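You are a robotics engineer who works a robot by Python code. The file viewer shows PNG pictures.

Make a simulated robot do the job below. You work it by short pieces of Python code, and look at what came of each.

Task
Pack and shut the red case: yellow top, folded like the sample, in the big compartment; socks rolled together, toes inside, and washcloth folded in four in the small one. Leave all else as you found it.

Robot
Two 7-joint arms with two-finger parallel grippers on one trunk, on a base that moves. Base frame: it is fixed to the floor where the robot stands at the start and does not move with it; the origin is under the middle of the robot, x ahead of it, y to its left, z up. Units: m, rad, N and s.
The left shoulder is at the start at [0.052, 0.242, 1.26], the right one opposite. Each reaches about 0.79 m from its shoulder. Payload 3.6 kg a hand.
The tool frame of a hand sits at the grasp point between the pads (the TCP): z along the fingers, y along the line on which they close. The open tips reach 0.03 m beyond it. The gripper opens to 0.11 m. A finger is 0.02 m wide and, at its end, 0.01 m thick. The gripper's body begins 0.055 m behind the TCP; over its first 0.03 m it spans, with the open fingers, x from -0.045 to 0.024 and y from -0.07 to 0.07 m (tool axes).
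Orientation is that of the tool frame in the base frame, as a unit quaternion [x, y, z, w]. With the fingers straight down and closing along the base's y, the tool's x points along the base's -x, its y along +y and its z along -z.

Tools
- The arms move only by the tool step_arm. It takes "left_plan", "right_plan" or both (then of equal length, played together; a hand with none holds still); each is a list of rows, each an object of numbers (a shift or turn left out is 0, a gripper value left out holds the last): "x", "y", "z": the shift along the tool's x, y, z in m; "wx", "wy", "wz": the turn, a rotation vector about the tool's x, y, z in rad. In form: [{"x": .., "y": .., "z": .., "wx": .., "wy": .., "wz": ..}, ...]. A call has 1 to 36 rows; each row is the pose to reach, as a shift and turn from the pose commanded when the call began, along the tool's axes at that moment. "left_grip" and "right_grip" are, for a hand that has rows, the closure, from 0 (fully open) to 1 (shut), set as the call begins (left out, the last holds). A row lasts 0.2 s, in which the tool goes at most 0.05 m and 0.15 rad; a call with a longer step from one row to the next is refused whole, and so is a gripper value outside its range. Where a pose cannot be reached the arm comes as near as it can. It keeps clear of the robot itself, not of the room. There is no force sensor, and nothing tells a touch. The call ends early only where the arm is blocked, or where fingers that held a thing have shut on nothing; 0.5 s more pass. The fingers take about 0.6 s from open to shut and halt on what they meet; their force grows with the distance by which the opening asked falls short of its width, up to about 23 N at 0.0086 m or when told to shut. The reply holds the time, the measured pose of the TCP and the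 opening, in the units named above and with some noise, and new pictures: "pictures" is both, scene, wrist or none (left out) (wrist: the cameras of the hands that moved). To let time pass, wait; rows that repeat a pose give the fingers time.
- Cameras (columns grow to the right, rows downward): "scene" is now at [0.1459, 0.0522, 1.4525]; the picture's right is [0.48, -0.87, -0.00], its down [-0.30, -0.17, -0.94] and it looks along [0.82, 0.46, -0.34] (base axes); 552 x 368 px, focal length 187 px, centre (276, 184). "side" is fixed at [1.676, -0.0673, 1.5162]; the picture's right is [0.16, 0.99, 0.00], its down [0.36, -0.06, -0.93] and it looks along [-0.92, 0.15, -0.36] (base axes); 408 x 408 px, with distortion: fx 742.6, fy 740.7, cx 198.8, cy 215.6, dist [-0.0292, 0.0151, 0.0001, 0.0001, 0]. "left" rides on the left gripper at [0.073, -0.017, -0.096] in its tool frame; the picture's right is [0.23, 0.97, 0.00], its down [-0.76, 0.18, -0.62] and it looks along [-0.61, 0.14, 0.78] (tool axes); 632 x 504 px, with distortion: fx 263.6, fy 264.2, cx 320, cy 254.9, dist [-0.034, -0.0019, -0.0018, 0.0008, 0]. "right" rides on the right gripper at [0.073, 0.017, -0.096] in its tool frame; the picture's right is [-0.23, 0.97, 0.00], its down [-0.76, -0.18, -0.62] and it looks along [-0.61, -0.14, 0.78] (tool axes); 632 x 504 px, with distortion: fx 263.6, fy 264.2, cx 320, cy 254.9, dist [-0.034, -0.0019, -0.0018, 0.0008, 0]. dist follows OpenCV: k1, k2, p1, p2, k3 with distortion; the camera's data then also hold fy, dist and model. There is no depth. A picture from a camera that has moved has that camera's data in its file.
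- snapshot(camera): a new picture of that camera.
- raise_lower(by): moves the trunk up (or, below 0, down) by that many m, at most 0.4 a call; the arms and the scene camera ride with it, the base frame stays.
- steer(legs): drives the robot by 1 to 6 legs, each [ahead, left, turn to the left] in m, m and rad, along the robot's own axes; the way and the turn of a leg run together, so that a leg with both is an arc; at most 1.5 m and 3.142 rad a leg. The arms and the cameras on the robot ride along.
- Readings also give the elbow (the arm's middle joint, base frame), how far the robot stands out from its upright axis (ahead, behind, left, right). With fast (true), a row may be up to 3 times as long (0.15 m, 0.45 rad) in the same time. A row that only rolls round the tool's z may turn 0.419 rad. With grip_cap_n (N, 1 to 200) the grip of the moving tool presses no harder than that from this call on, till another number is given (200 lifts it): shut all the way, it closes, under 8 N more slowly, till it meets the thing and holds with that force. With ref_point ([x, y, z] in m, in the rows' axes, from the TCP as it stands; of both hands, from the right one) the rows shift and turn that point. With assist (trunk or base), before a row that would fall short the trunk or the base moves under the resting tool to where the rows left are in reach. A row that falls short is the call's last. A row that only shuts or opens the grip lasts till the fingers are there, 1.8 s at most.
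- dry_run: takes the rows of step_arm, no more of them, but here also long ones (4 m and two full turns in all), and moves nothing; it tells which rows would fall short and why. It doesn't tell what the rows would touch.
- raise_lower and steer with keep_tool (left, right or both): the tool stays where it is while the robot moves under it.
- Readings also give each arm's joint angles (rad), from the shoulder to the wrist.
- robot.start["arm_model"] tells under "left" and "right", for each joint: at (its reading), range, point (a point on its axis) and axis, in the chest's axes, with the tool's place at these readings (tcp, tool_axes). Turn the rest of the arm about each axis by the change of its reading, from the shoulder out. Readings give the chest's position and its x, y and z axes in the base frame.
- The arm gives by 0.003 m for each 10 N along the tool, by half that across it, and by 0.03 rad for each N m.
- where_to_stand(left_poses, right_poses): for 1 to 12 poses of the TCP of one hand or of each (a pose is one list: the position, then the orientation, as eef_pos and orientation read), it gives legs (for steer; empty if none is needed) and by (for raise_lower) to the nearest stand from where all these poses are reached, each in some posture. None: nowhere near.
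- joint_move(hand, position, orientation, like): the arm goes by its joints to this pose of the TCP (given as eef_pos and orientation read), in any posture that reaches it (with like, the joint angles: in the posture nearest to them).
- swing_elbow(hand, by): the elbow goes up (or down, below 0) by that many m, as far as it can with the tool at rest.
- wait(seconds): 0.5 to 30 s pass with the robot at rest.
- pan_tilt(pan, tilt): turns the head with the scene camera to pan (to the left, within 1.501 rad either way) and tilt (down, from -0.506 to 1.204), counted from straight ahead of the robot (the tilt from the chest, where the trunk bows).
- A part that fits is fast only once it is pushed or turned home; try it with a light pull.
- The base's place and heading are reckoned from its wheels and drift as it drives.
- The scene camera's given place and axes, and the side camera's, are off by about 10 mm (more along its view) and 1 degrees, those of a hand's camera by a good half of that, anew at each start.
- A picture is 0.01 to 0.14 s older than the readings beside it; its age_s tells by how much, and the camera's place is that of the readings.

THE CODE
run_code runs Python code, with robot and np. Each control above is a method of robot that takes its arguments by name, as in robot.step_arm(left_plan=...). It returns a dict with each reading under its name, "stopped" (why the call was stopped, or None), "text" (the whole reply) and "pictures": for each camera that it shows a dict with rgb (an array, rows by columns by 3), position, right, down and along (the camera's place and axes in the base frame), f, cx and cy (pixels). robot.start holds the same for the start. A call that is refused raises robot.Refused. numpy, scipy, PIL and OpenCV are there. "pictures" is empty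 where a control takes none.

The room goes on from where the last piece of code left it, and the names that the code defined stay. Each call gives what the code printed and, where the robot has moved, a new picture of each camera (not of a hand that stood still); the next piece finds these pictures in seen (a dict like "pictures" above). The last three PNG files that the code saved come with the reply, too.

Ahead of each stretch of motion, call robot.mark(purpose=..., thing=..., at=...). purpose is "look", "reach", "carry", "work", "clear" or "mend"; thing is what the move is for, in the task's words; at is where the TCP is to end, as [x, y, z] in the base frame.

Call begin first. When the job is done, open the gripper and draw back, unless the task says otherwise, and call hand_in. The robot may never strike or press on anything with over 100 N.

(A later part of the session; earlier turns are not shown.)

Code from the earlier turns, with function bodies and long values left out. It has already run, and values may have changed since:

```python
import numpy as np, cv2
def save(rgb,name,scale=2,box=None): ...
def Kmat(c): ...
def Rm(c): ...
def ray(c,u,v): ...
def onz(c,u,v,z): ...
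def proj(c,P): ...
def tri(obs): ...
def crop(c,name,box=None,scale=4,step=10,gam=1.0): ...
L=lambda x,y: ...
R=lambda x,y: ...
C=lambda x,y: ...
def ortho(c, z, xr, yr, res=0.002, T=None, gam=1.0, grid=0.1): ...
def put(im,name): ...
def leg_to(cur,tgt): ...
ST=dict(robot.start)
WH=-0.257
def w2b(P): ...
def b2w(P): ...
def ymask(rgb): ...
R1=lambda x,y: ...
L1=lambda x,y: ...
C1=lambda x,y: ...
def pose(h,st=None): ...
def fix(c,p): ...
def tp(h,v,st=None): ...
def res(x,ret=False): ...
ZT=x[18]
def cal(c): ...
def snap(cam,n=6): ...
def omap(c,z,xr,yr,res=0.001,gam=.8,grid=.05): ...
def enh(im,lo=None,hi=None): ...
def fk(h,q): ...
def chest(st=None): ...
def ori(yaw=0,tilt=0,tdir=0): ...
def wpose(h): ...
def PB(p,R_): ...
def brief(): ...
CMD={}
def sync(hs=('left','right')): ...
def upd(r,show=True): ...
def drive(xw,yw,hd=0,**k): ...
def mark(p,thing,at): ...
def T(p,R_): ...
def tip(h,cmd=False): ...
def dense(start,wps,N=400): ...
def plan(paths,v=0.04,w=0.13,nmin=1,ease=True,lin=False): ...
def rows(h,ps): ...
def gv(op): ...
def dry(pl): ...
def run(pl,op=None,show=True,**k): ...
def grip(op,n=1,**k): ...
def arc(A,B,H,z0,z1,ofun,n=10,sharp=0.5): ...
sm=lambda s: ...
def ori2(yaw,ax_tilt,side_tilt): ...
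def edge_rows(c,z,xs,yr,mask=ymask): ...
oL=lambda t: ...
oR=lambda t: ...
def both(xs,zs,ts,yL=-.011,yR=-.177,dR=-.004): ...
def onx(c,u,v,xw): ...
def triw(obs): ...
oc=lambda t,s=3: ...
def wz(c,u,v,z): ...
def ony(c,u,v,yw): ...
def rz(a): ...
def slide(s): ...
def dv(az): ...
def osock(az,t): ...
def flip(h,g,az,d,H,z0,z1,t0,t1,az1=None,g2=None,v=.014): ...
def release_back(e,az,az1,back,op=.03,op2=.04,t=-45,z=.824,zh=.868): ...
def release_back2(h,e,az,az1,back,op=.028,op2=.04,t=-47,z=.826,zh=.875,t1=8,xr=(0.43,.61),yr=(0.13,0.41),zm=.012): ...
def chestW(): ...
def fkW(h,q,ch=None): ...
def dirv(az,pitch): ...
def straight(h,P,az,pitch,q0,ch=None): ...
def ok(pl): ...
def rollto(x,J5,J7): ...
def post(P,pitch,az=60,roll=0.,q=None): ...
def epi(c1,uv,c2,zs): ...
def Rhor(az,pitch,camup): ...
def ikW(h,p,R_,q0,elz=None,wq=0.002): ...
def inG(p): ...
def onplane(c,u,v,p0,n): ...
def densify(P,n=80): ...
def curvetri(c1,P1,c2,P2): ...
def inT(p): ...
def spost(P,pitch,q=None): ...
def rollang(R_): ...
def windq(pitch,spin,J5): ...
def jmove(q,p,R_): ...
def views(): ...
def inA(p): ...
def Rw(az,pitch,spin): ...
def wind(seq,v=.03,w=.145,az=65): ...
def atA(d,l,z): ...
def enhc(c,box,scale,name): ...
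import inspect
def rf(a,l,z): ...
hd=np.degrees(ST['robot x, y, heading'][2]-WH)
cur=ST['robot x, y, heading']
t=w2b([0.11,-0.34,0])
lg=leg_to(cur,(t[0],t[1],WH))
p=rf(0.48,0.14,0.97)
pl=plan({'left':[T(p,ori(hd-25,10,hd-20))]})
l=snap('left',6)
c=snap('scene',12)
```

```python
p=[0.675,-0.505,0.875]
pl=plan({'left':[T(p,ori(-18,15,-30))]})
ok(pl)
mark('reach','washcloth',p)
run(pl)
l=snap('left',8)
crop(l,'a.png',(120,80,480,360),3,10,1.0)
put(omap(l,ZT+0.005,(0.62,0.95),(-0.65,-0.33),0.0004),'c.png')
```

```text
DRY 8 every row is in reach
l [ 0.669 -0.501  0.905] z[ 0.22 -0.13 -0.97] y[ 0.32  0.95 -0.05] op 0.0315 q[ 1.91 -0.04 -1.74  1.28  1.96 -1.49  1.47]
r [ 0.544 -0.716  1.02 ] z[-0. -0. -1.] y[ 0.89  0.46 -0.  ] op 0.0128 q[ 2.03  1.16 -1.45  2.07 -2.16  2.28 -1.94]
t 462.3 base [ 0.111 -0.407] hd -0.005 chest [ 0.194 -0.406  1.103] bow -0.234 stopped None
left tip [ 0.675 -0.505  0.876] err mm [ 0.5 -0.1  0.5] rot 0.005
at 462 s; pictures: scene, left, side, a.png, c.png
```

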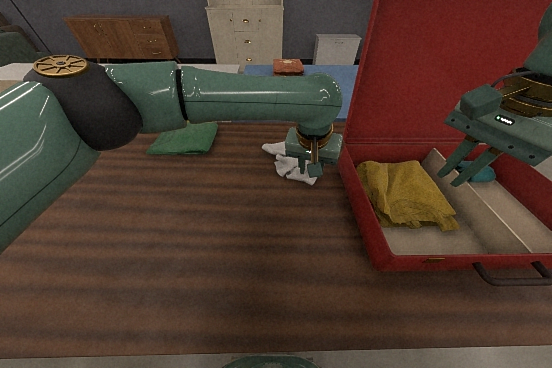

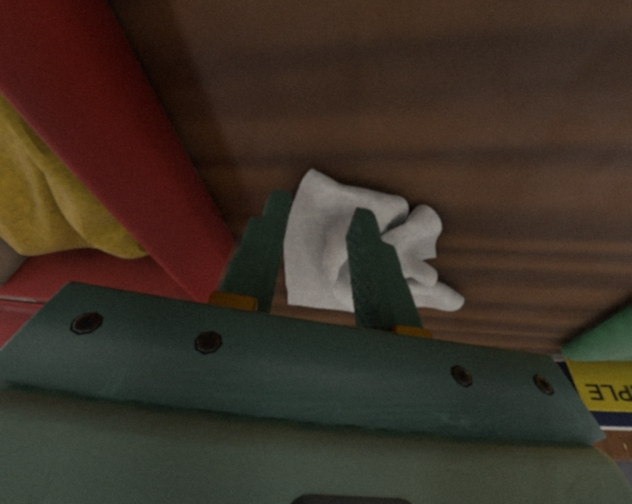

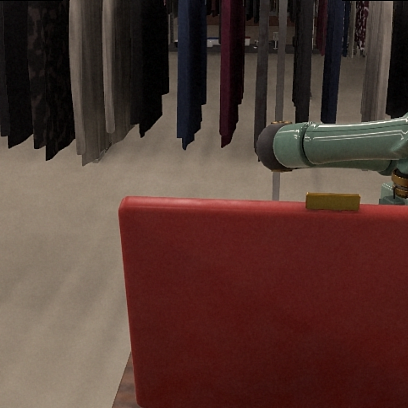

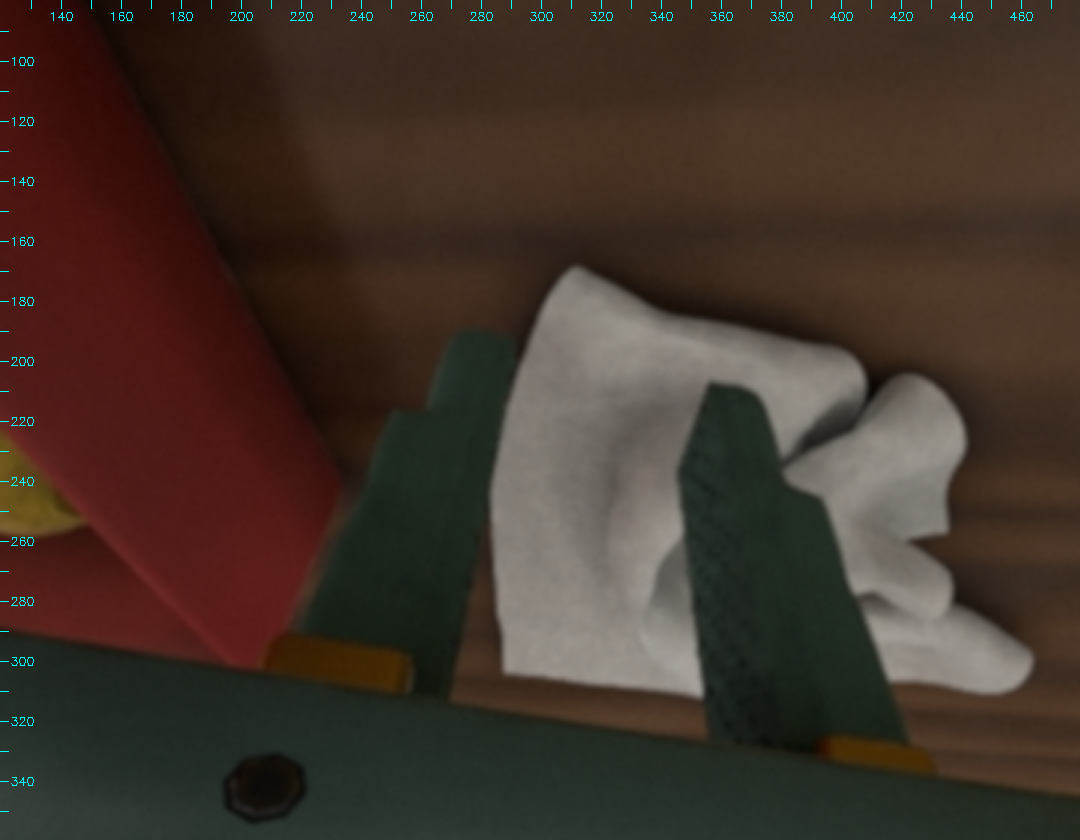

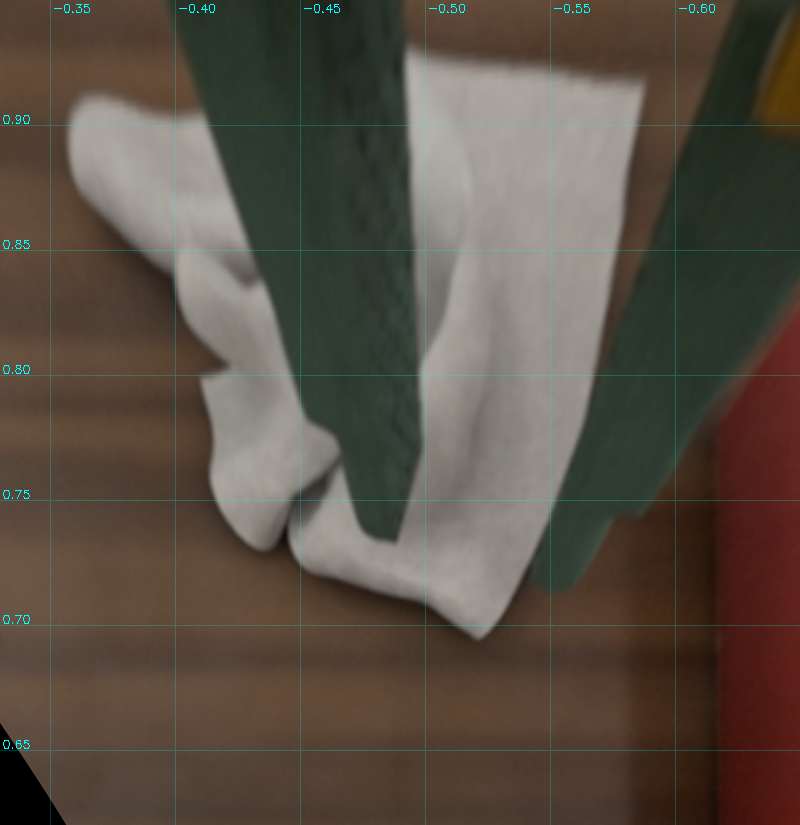

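```python
R1=ori(-20,22,-25)
print(R1.apply([0,1,0]))
P=np.array([0.757,-0.526])
pl=plan({'left':[T([*(P+[-0.012,0.005]),0.835],R1),T([*P,0.8005],R1)]},v=0.03)
ok(pl)
```

```text
[ 0.348  0.937 -0.033]
DRY 5 every row is in reach
at 462 s; pictures: scene, side
```

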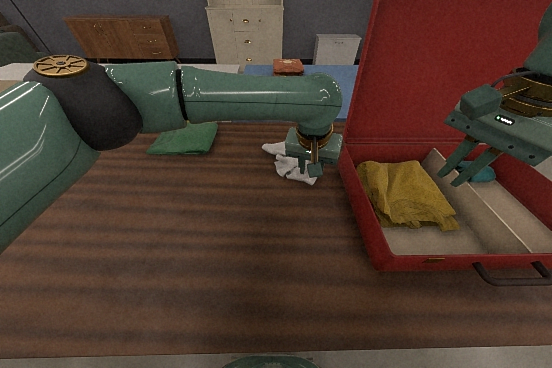

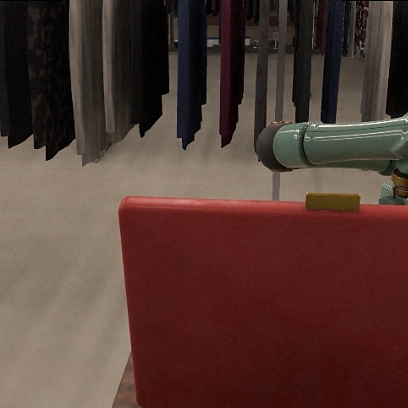

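```python
R1=ori(-20,22,-20)
pl=plan({'left':[T([*(P+[-0.012,0.005]),0.835],R1),T([*P,0.802],R1)]},v=0.03)
mark('reach','washcloth',[*P,0.83])
run(pl)
l=snap('left',6)
crop(l,'a.png',(160,80,520,340),3,10,1.0)
```

```text
l [ 0.746 -0.521  0.836] z[ 0.35 -0.12 -0.93] y[0.34 0.94 0.01] op 0.0319 q[ 1.7  -0.26 -1.75  0.75  1.71 -1.3   1.12]
r [ 0.543 -0.716  1.021] z[-0. -0. -1.] y[ 0.89  0.46 -0.  ] op 0.0128 q[ 2.03  1.16 -1.45  2.07 -2.16  2.28 -1.94]
t 463.8 base [ 0.111 -0.407] hd -0.005 chest [ 0.193 -0.406  1.103] bow -0.232 stopped None
left tip [ 0.756 -0.525  0.808] err mm [-0.6  0.8  6. ] rot 0.008
at 464 s; pictures: scene, left, side, a.png
```

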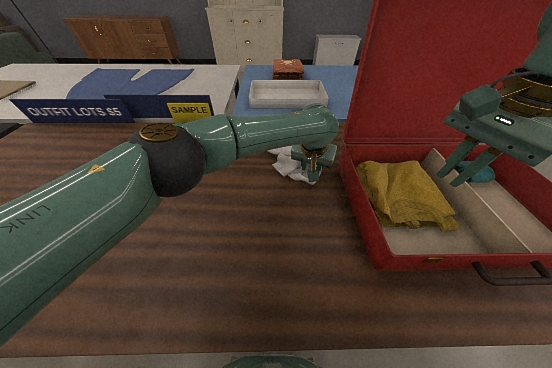

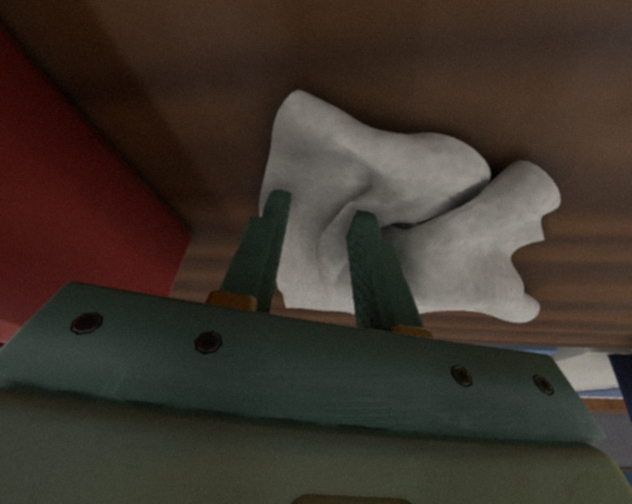

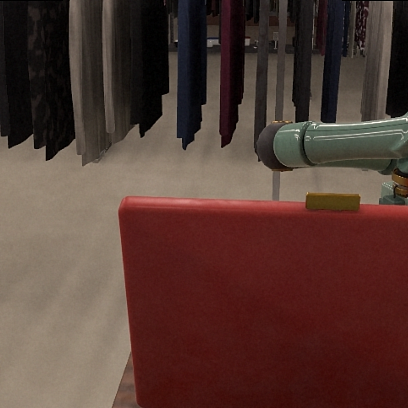

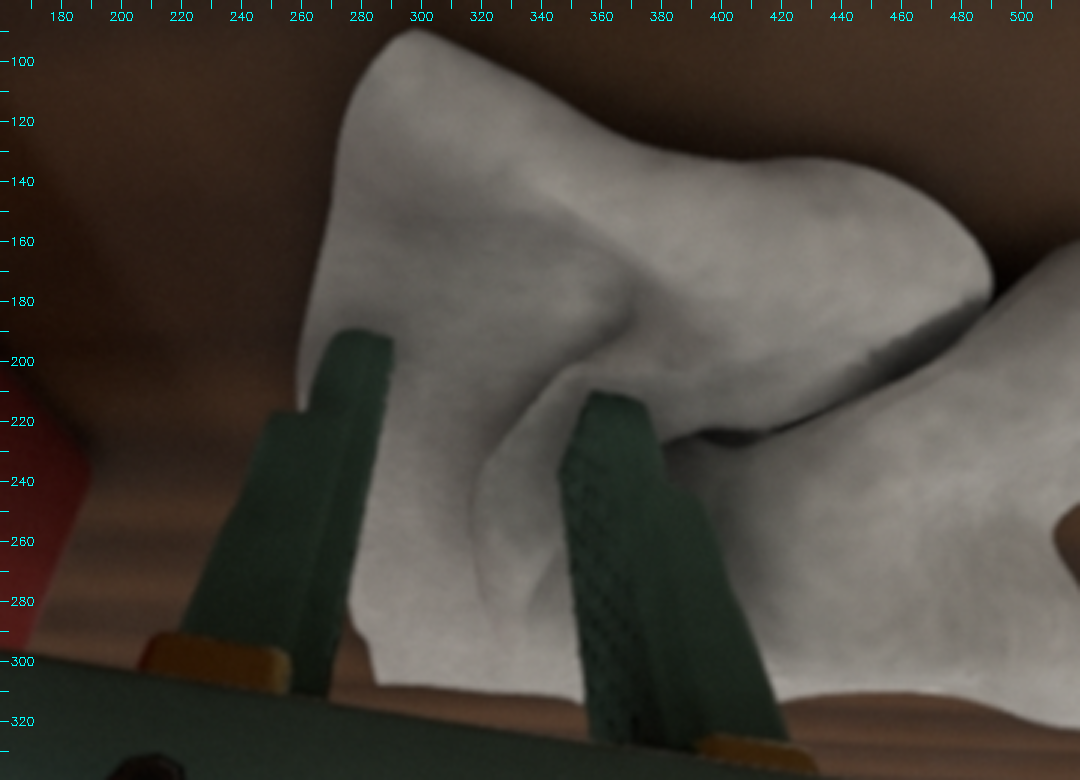

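```python
mark('work','washcloth',[*P,0.83])
run({'left':[T([*P,0.8035],R1)]},{'left':0.0})
print(ST['left_opening'])
```

```text
l [ 0.747 -0.521  0.835] z[ 0.36 -0.12 -0.93] y[0.34 0.94 0.01] op 0.0053 q[ 1.7  -0.25 -1.75  0.77  1.7  -1.29  1.13]
r [ 0.544 -0.716  1.021] z[-0. -0. -1.] y[ 0.89  0.46 -0.  ] op 0.0128 q[ 2.03  1.16 -1.45  2.07 -2.16  2.28 -1.94]
t 464.5 base [ 0.111 -0.407] hd -0.005 chest [ 0.194 -0.406  1.103] bow -0.233 stopped None
left tip [ 0.758 -0.524  0.807] err mm [1.  1.6 3.3] rot 0.007
0.0053
at 465 s; pictures: scene, left, side
```

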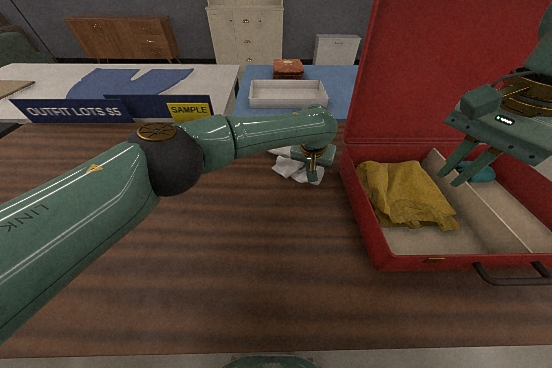

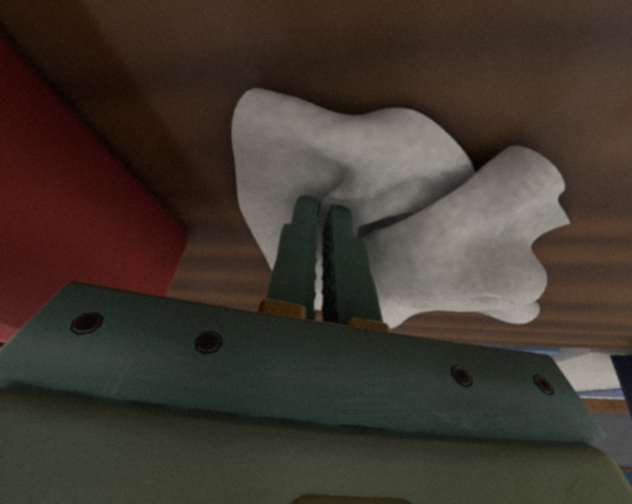

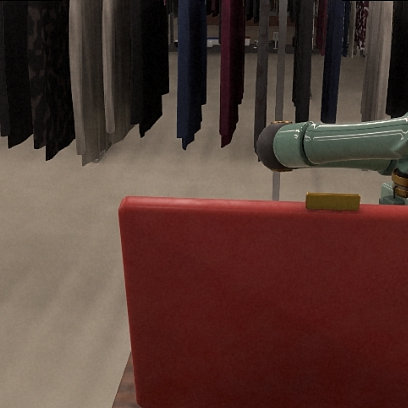

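```python
R2=ori(-55,5,-30)
pl=plan({'left':[T([0.735,-0.51,0.85],R1),T([0.62,-0.42,0.875],ori(-35,14,-25)),T([0.53,-0.27,0.875],R2)]},v=0.035)
mark('carry','washcloth',[0.53,-0.27,0.905])
run(pl)
c=snap('scene',8); l=snap('left',6)
crop(c,'a.png',(170,130,360,280),6,10,1.1)
crop(l,'b.png',None,2,20)
```

```text
l [ 0.528 -0.268  0.905] z[ 0.08 -0.05 -1.  ] y[0.82 0.57 0.04] op 0.0025 q[ 2.01  0.73 -1.81  2.25  2.03 -1.61  1.03]
r [ 0.544 -0.716  1.02 ] z[-0. -0. -1.] y[ 0.89  0.46 -0.  ] op 0.0128 q[ 2.03  1.16 -1.45  2.07 -2.16  2.29 -1.94]
t 467.5 base [ 0.111 -0.407] hd -0.005 chest [ 0.194 -0.406  1.102] bow -0.234 stopped None
left tip [ 0.53  -0.27   0.875] err mm [-0.1  0.4  0.4] rot 0.005
at 468 s; pictures: scene, left, side, a.png, b.png
```

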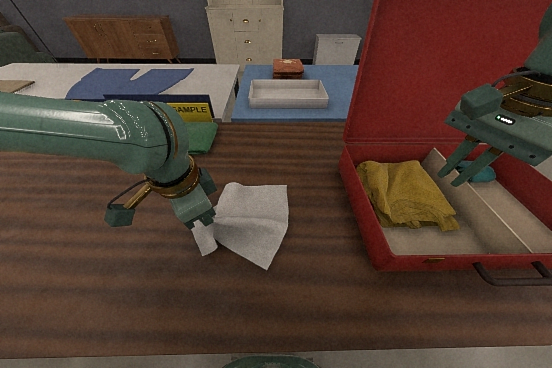

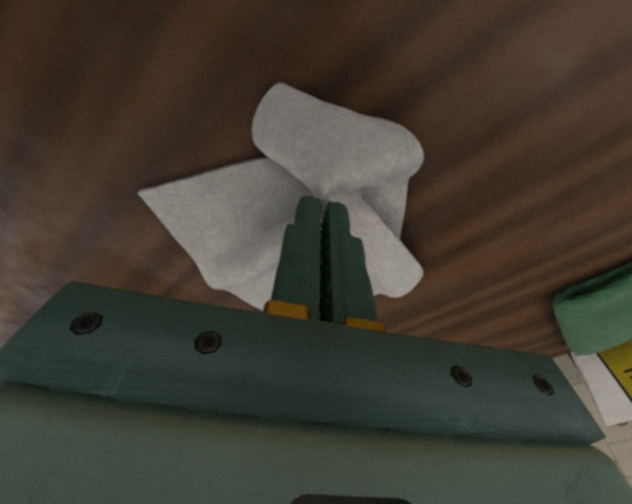

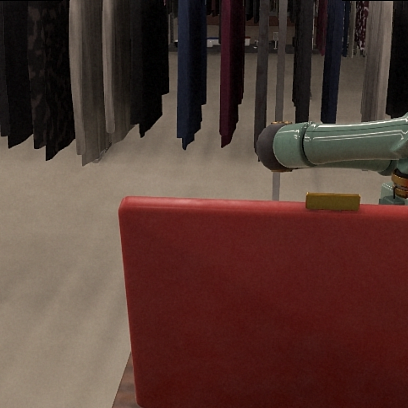

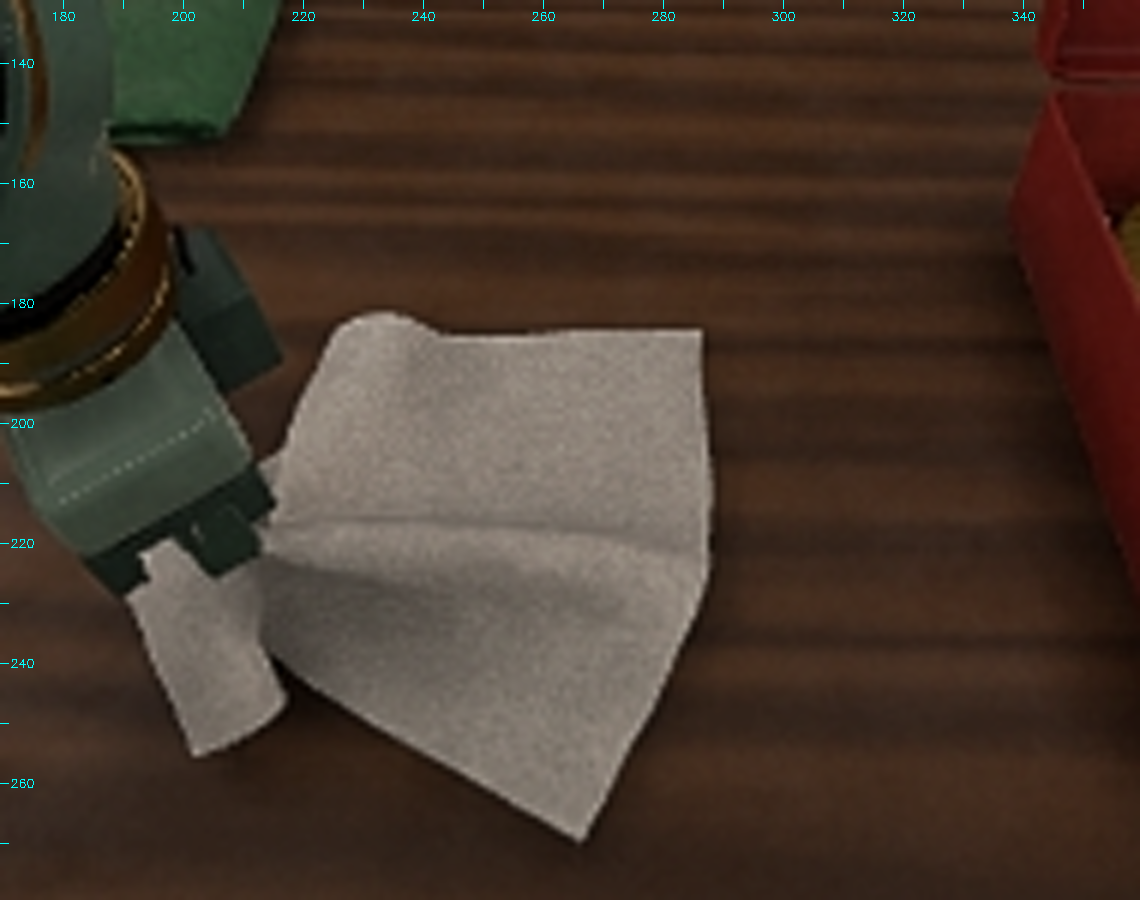

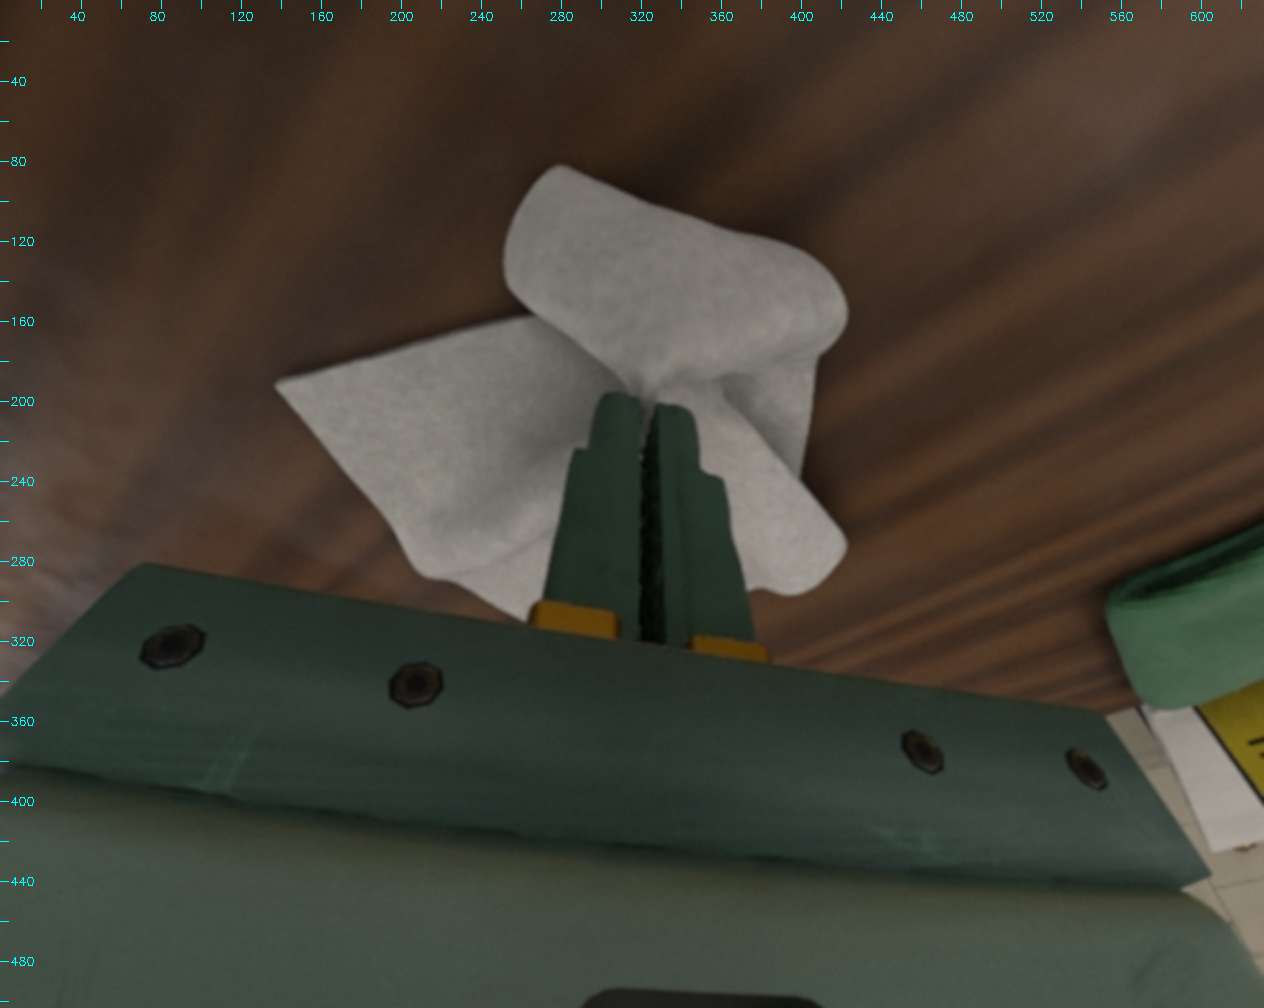

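```python
print('B',wz(c,266.3,269.8,ZT+.002),wz(l,137,192,ZT+.002),triw([(c,266.3,269.8),(l,137,192)]))
print('D',wz(c,286.5,184.3,ZT+.002))
print('mid',wz(c,288,224,ZT+.015))
put(omap(c,ZT+0.002,(0.4,0.8),(-0.55,-0.15),0.0005),'c.png')
r_=snap('right',4); crop(r_,'b.png',None,2,20)
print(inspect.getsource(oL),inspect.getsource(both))
```

```text
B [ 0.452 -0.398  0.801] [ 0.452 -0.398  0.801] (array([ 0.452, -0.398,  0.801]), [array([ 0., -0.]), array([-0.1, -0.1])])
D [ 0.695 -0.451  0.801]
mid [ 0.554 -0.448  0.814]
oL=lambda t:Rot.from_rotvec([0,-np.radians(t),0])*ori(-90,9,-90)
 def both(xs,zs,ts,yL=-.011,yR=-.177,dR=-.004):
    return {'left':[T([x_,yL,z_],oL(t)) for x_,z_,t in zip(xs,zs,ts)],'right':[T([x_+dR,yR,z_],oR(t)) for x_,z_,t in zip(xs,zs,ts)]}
at 468 s; pictures: c.png, b.png
```

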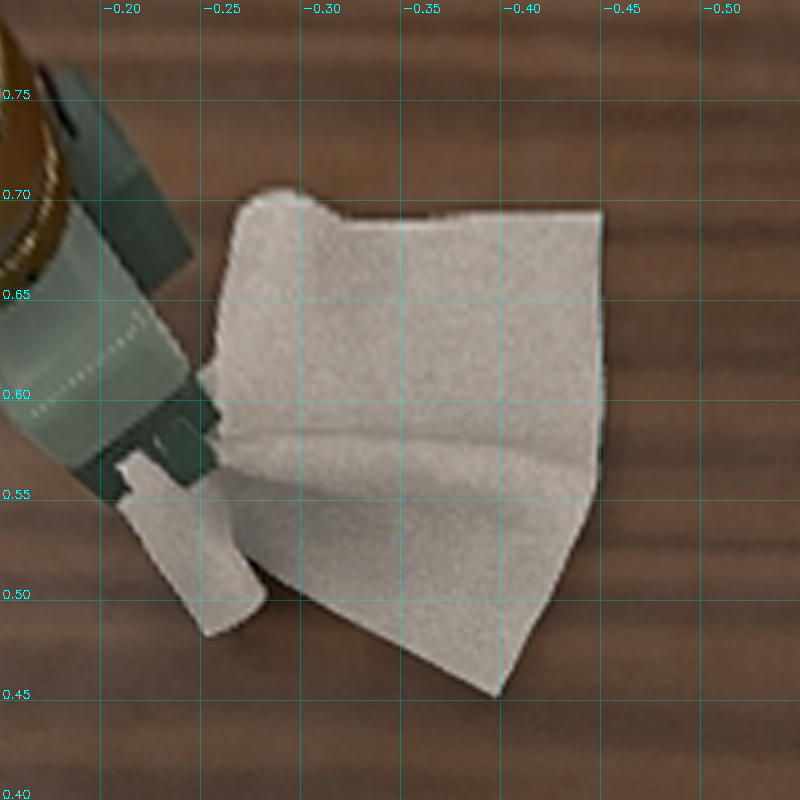

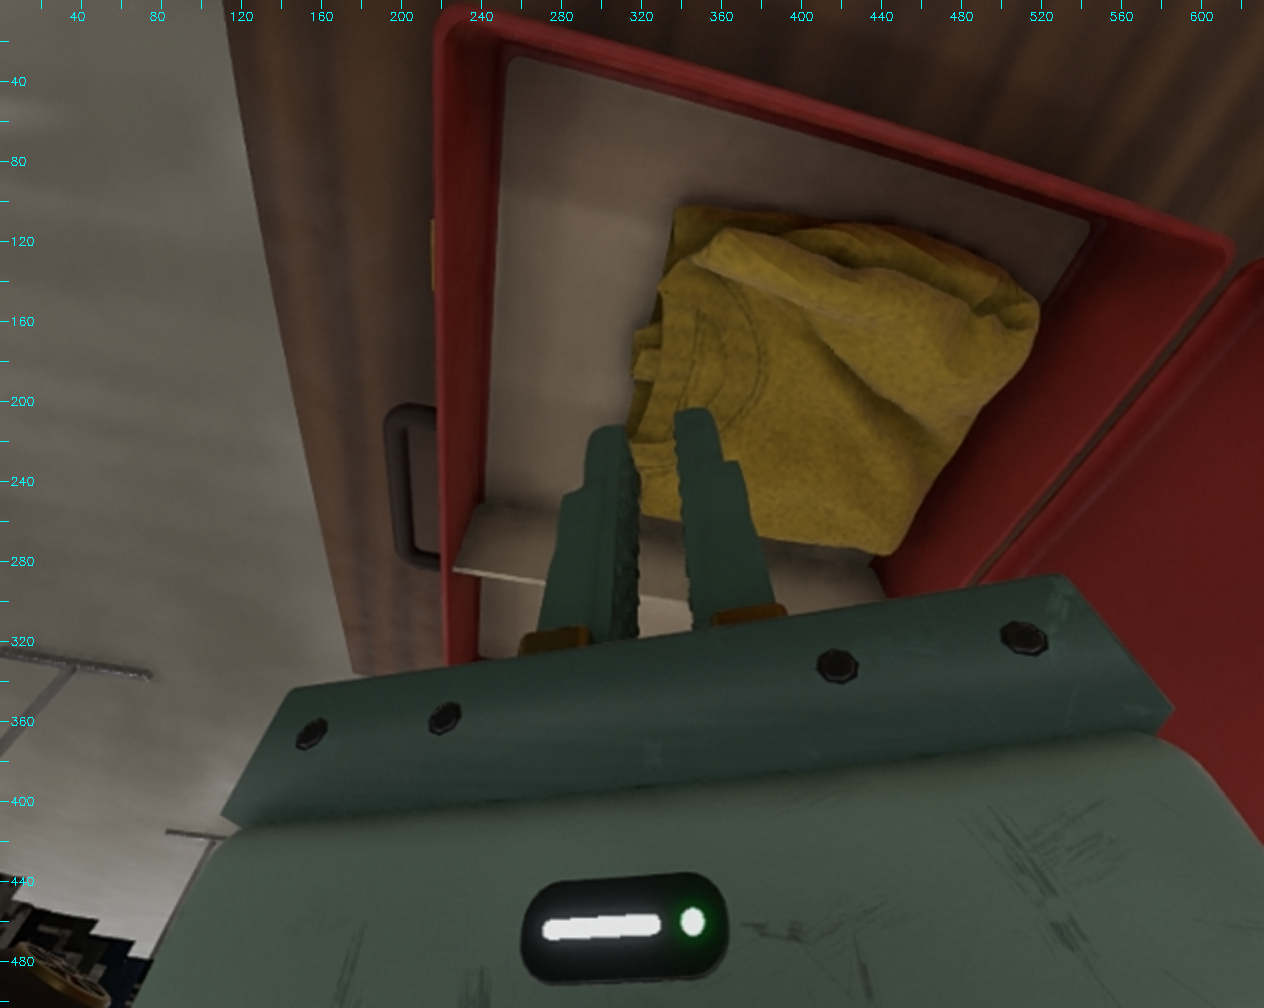

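```python
RB=ori(-28,0,0); RD=ori(-8,8,-8)
pB=np.array([0.476,-0.387]); pD=np.array([0.679,-0.431])
pl1=plan({'left':[T([0.535,-0.255,0.84],R2)],'right':[T([0.58,-0.60,0.97],ori(-45,3,0))]})
ok(pl1)
pl=plan({'left':[T([0.535,-0.255,0.84],R2),T([0.52,-0.29,0.885],ori(-45,0,0)),T([*pB,0.86],RB),T([*pB,0.80],RB)],'right':[T([0.58,-0.60,0.97],ori(-45,3,0)),T([0.63,-0.52,0.93],ori(-25,5,0)),T([*pD,0.86],RD),T([*pD,0.80],RD)]})
ok(pl)
```

```text
DRY 5 every row is in reach
DRY 12 every row is in reach
at 468 s; pictures: scene, side
```

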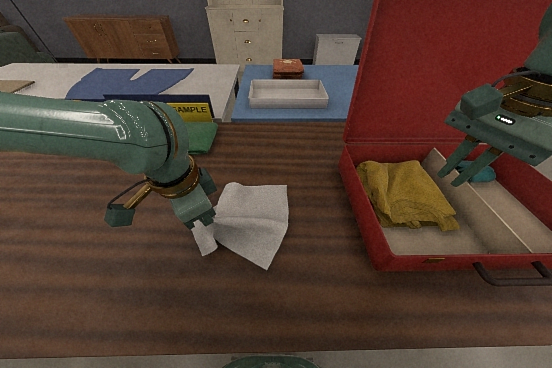

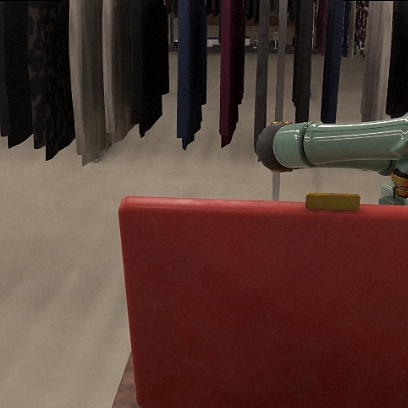

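```python
RD=ori(-8,4,-8)
pl1=plan({'left':[T([0.535,-0.255,0.84],R2)],'right':[T([0.57,-0.63,0.98],ori(-48,2,0))]})
mark('carry','washcloth',[0.535,-0.255,0.87])
run(pl1,{'right':0.030},show=False)
pl=plan({'left':[T([0.535,-0.255,0.842],R2),T([0.53,-0.265,0.875],ori(-52,3,-30)),T([0.50,-0.33,0.885],ori(-40,0,0)),T([*pB,0.85],RB)],'right':[T([0.575,-0.62,0.978],ori(-46,2,0)),T([0.60,-0.57,0.96],ori(-35,3,0)),T([0.65,-0.48,0.91],ori(-20,4,0)),T([*pD,0.85],RD)]})
for h in pl: pl[h]=[CMD[h]]*2+pl[h]
mark('reach','washcloth corners',[*pB,0.88])
run(pl,{'left':0.030})
c=snap('scene',6); l=snap('left',6); r_=snap('right',6)
crop(l,'a.png',(160,60,520,340),3,10); crop(r_,'b.png',(140,60,500,340),3,10)
put(omap(c,ZT+0.002,(0.4,0.8),(-0.55,-0.15),0.0005),'c.png')
```

```text
l [ 0.476 -0.386  0.88 ] z[ 0.  0. -1.] y[0.47 0.88 0.  ] op 0.0296 q[ 2.05  0.25 -1.89  2.12  2.06 -1.45  1.76]
r [ 0.677 -0.431  0.88 ] z[ 0.07 -0.01 -1.  ] y[ 0.14  0.99 -0.  ] op 0.0298 q[ 1.77  0.2  -1.61  1.37 -2.24  1.82 -2.4 ]
t 471.6 base [ 0.111 -0.407] hd -0.005 chest [ 0.194 -0.405  1.103] bow -0.233 stopped None
left tip [ 0.476 -0.386  0.85 ] err mm [-0.1  0.8  0.2] rot 0.003
right tip [ 0.679 -0.431  0.85 ] err mm [-0.2 -0.1 -0.4] rot 0.002
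at 472 s; pictures: scene, right, left, side, a.png, b.png, c.png
```

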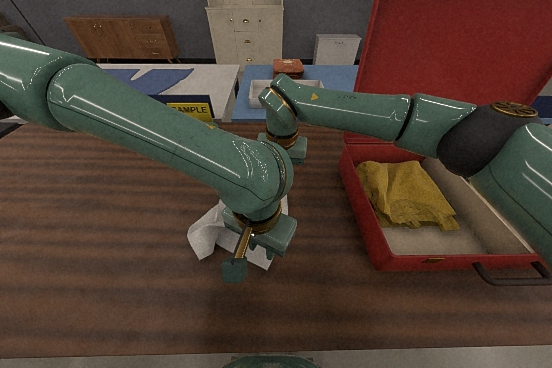

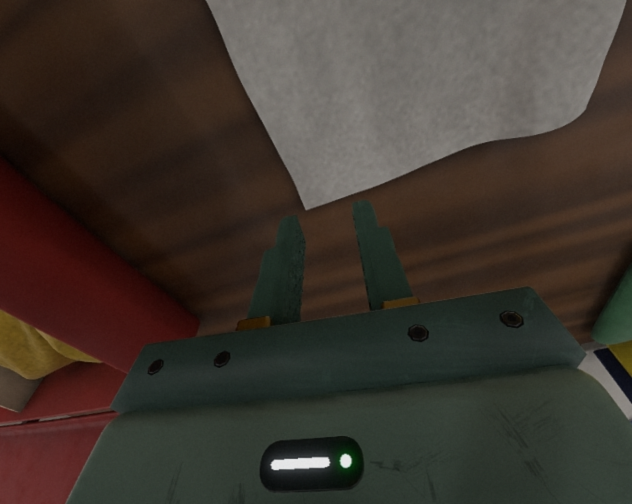

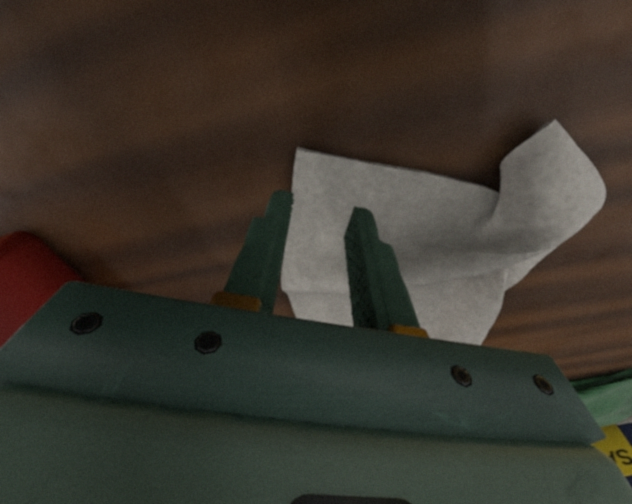

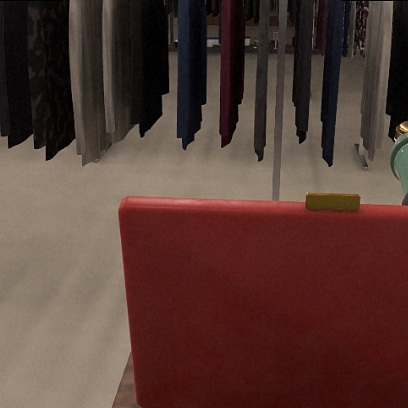

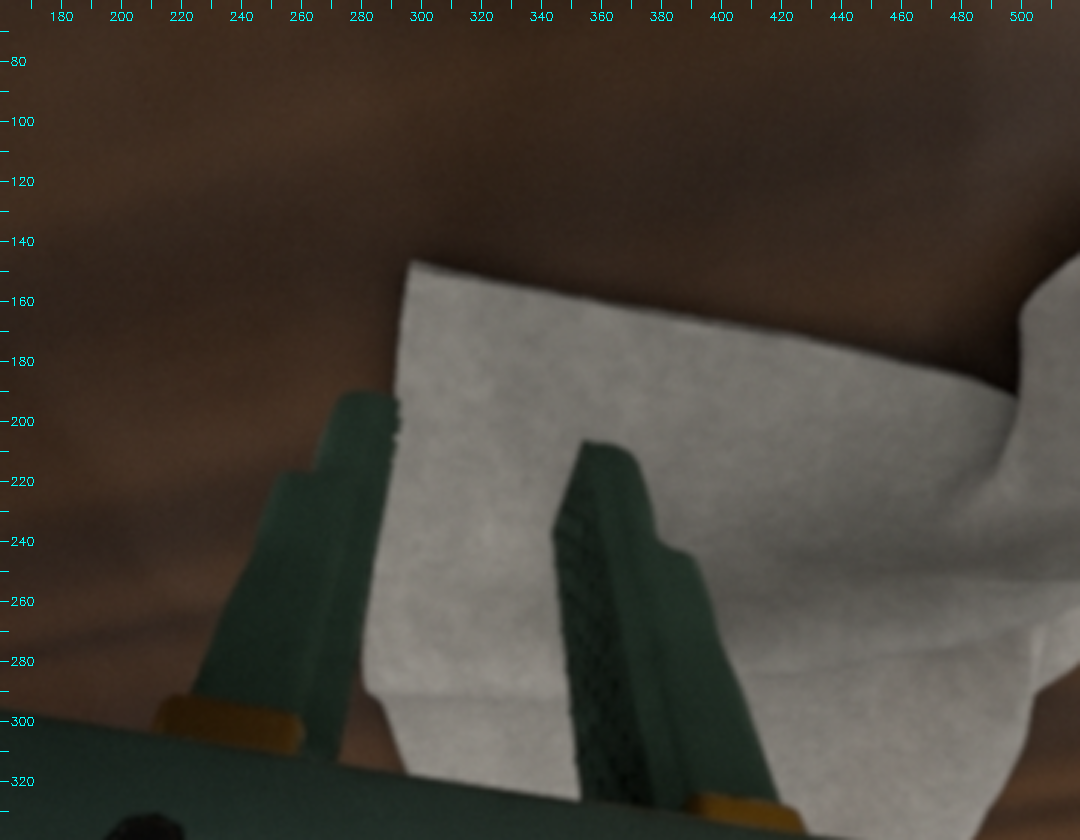

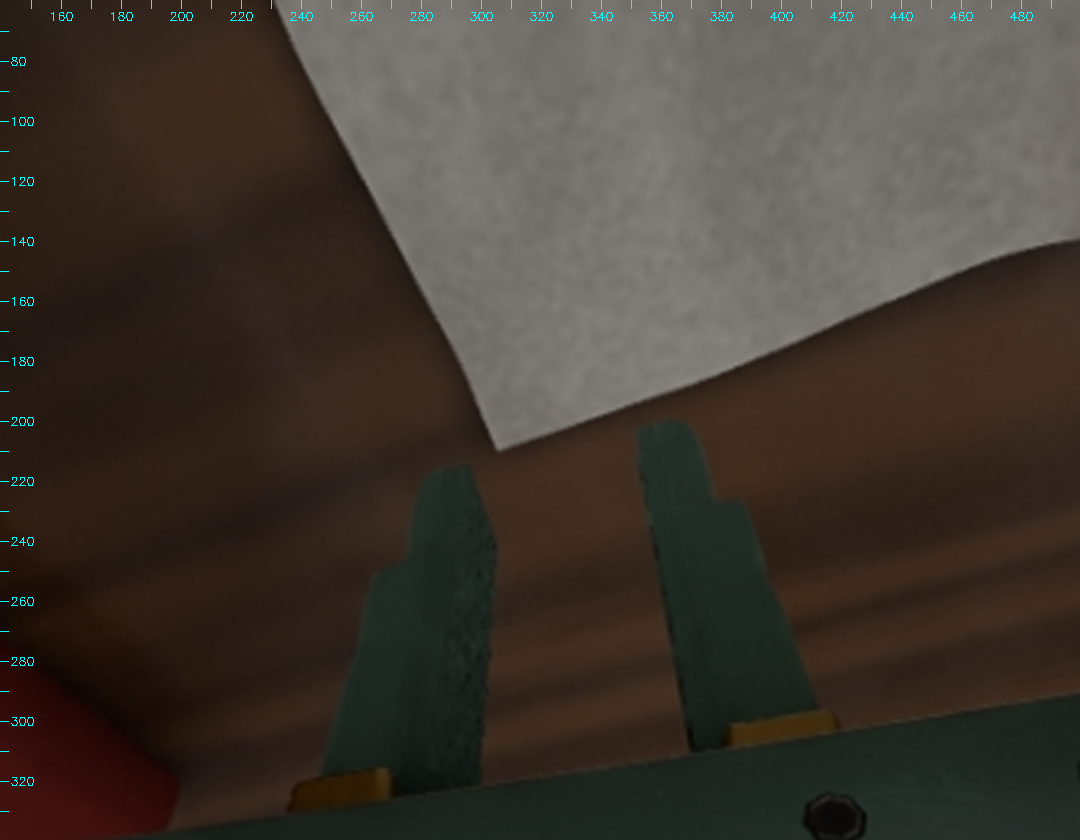

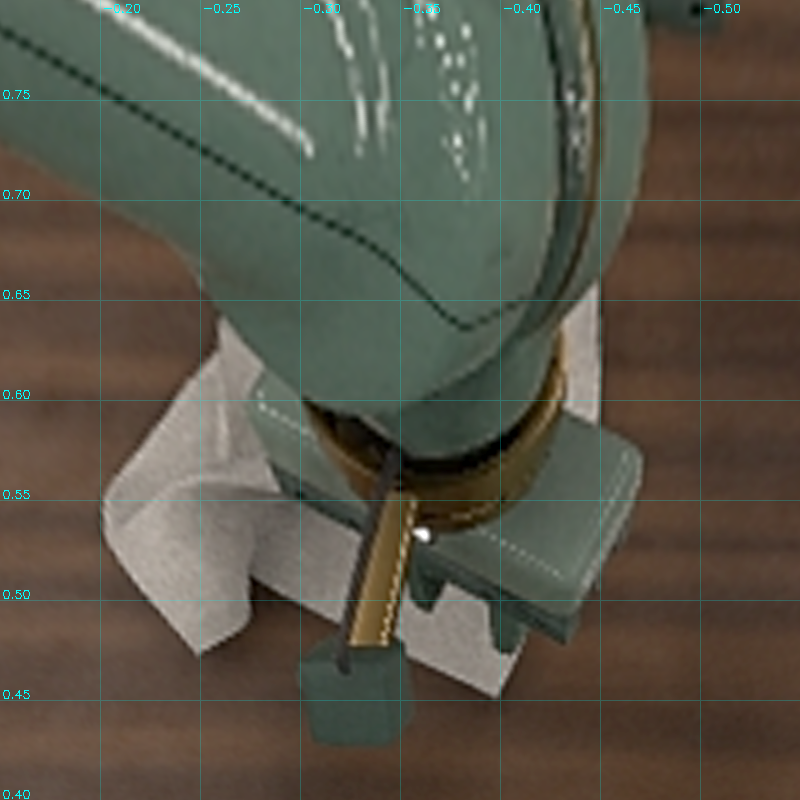

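```python
print('B',wz(l,297,147,ZT+.002),wz(l,400,168,ZT+.002),wz(l,281,280,ZT+.004))
print('D',wz(r_,305.5,209.5,ZT+.002),wz(r_,380,184,ZT+.002),wz(r_,262,122,ZT+.002))
```

```text
B [ 0.453 -0.395  0.801] [ 0.483 -0.334  0.801] [ 0.556 -0.444  0.803]
D [ 0.694 -0.453  0.801] [ 0.694 -0.395  0.801] [ 0.627 -0.452  0.801]
at 472 s; pictures: none, as the robot has not moved
```

```python
pB=np.array([0.4765,-0.384]); pD=np.array([0.678,-0.432])
pl=plan({'left':[T([*pB,0.7995],RB)],'right':[T([*pD,0.7995],RD)]},v=0.025)
mark('reach','washcloth corners',[*pB,0.83])
run(pl)
l=snap('left',3); r_=snap('right',3)
crop(l,'a.png',(200,100,460,300),3,10); crop(r_,'b.png',(200,100,460,300),3,10)
```

```text
l [ 0.476 -0.383  0.832] z[ 0. -0. -1.] y[0.47 0.88 0.  ] op 0.0296 q[ 1.95  0.23 -1.97  2.1   1.91 -1.41  1.77]
r [ 0.676 -0.432  0.833] z[ 0.07 -0.01 -1.  ] y[0.14 0.99 0.  ] op 0.0298 q[ 1.68  0.19 -1.64  1.34 -2.27  1.73 -2.37]
t 472.9 base [ 0.111 -0.407] hd -0.005 chest [ 0.193 -0.406  1.103] bow -0.232 stopped None
left tip [ 0.476 -0.383  0.802] err mm [-0.2  0.6  2.5] rot 0.004
right tip [ 0.679 -0.433  0.803] err mm [ 0.5 -0.6  3.6] rot 0.004
at 473 s; pictures: scene, right, left, side, a.png, b.png
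```

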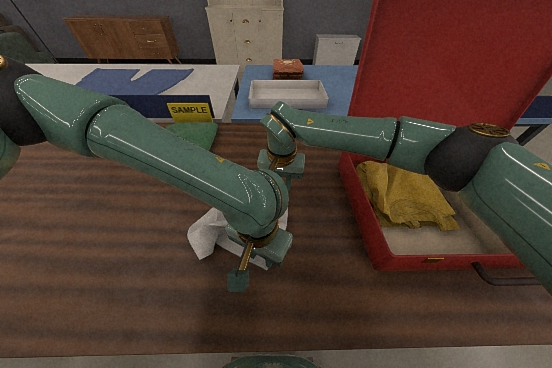

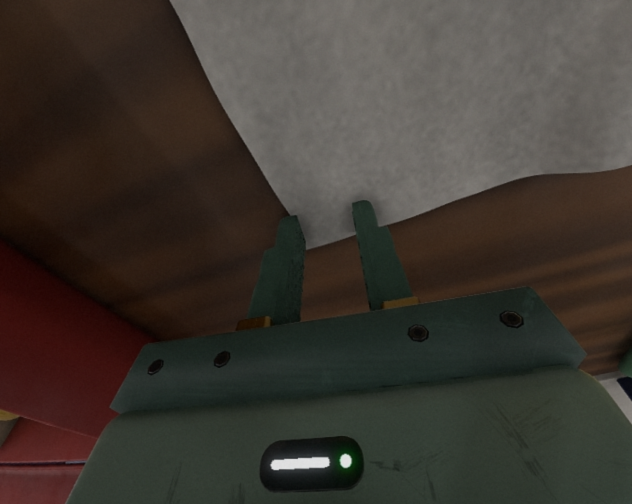

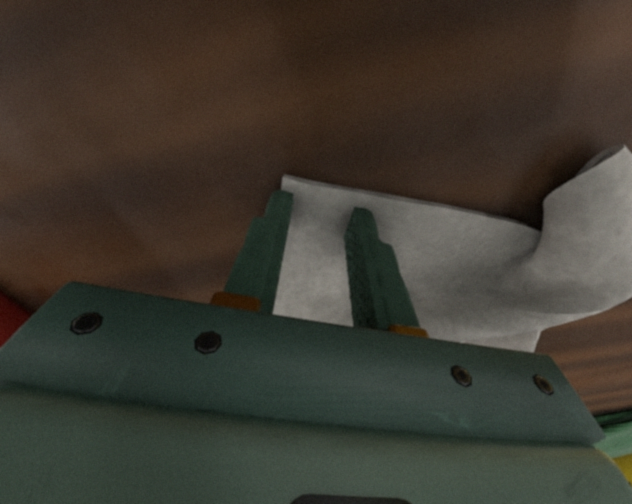

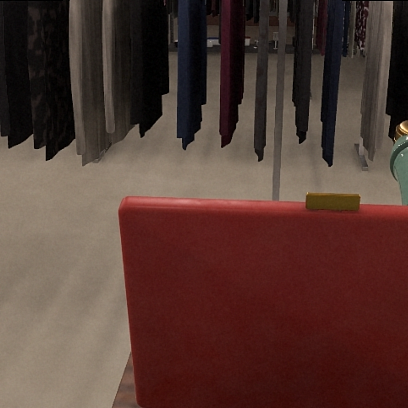

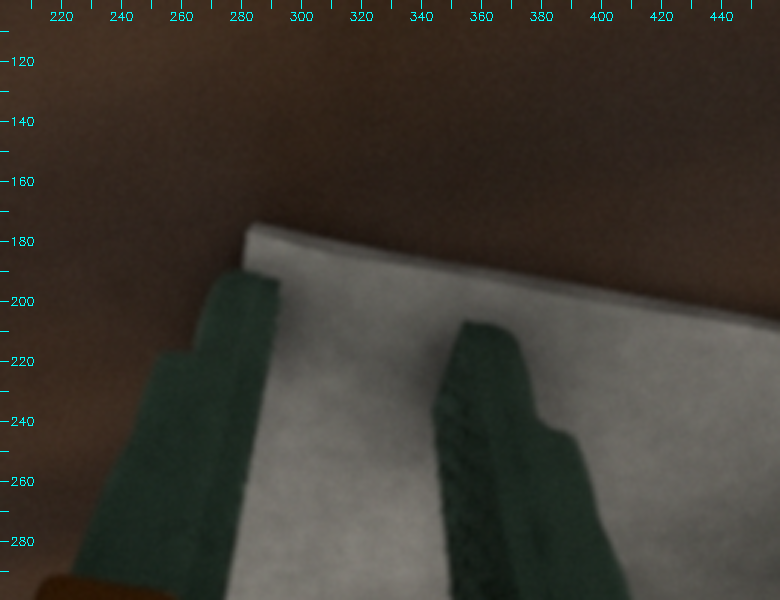

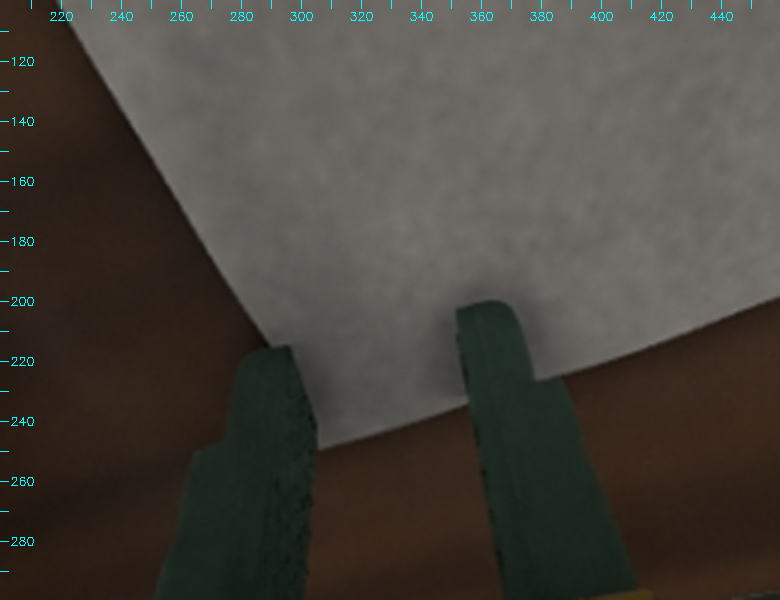

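```python
mark('work','washcloth corners',[*pB,0.83])
grip({'left':0.0,'right':0.0})
l=snap('left',3); r_=snap('right',3)
crop(l,'a.png',(200,100,460,300),3,10); crop(r_,'b.png',(200,100,460,300),3,10)
```

```text
l [ 0.477 -0.384  0.832] z[-0.  0. -1.] y[0.47 0.88 0.  ] op 0.0038 q[ 1.95  0.23 -1.97  2.09  1.92 -1.41  1.76]
r [ 0.676 -0.432  0.833] z[ 0.07 -0.01 -1.  ] y[0.14 0.99 0.  ] op 0.0034 q[ 1.68  0.19 -1.64  1.34 -2.26  1.72 -2.37]
t 478.0 base [ 0.111 -0.407] hd -0.005 chest [ 0.193 -0.405  1.103] bow -0.232 stopped None
left tip [ 0.476 -0.384  0.802] err mm [0.  0.2 2.7] rot 0.003
right tip [ 0.678 -0.432  0.803] err mm [0.2 0.1 3.8] rot 0.002
at 478 s; pictures: scene, right, left, side, a.png, b.png
```

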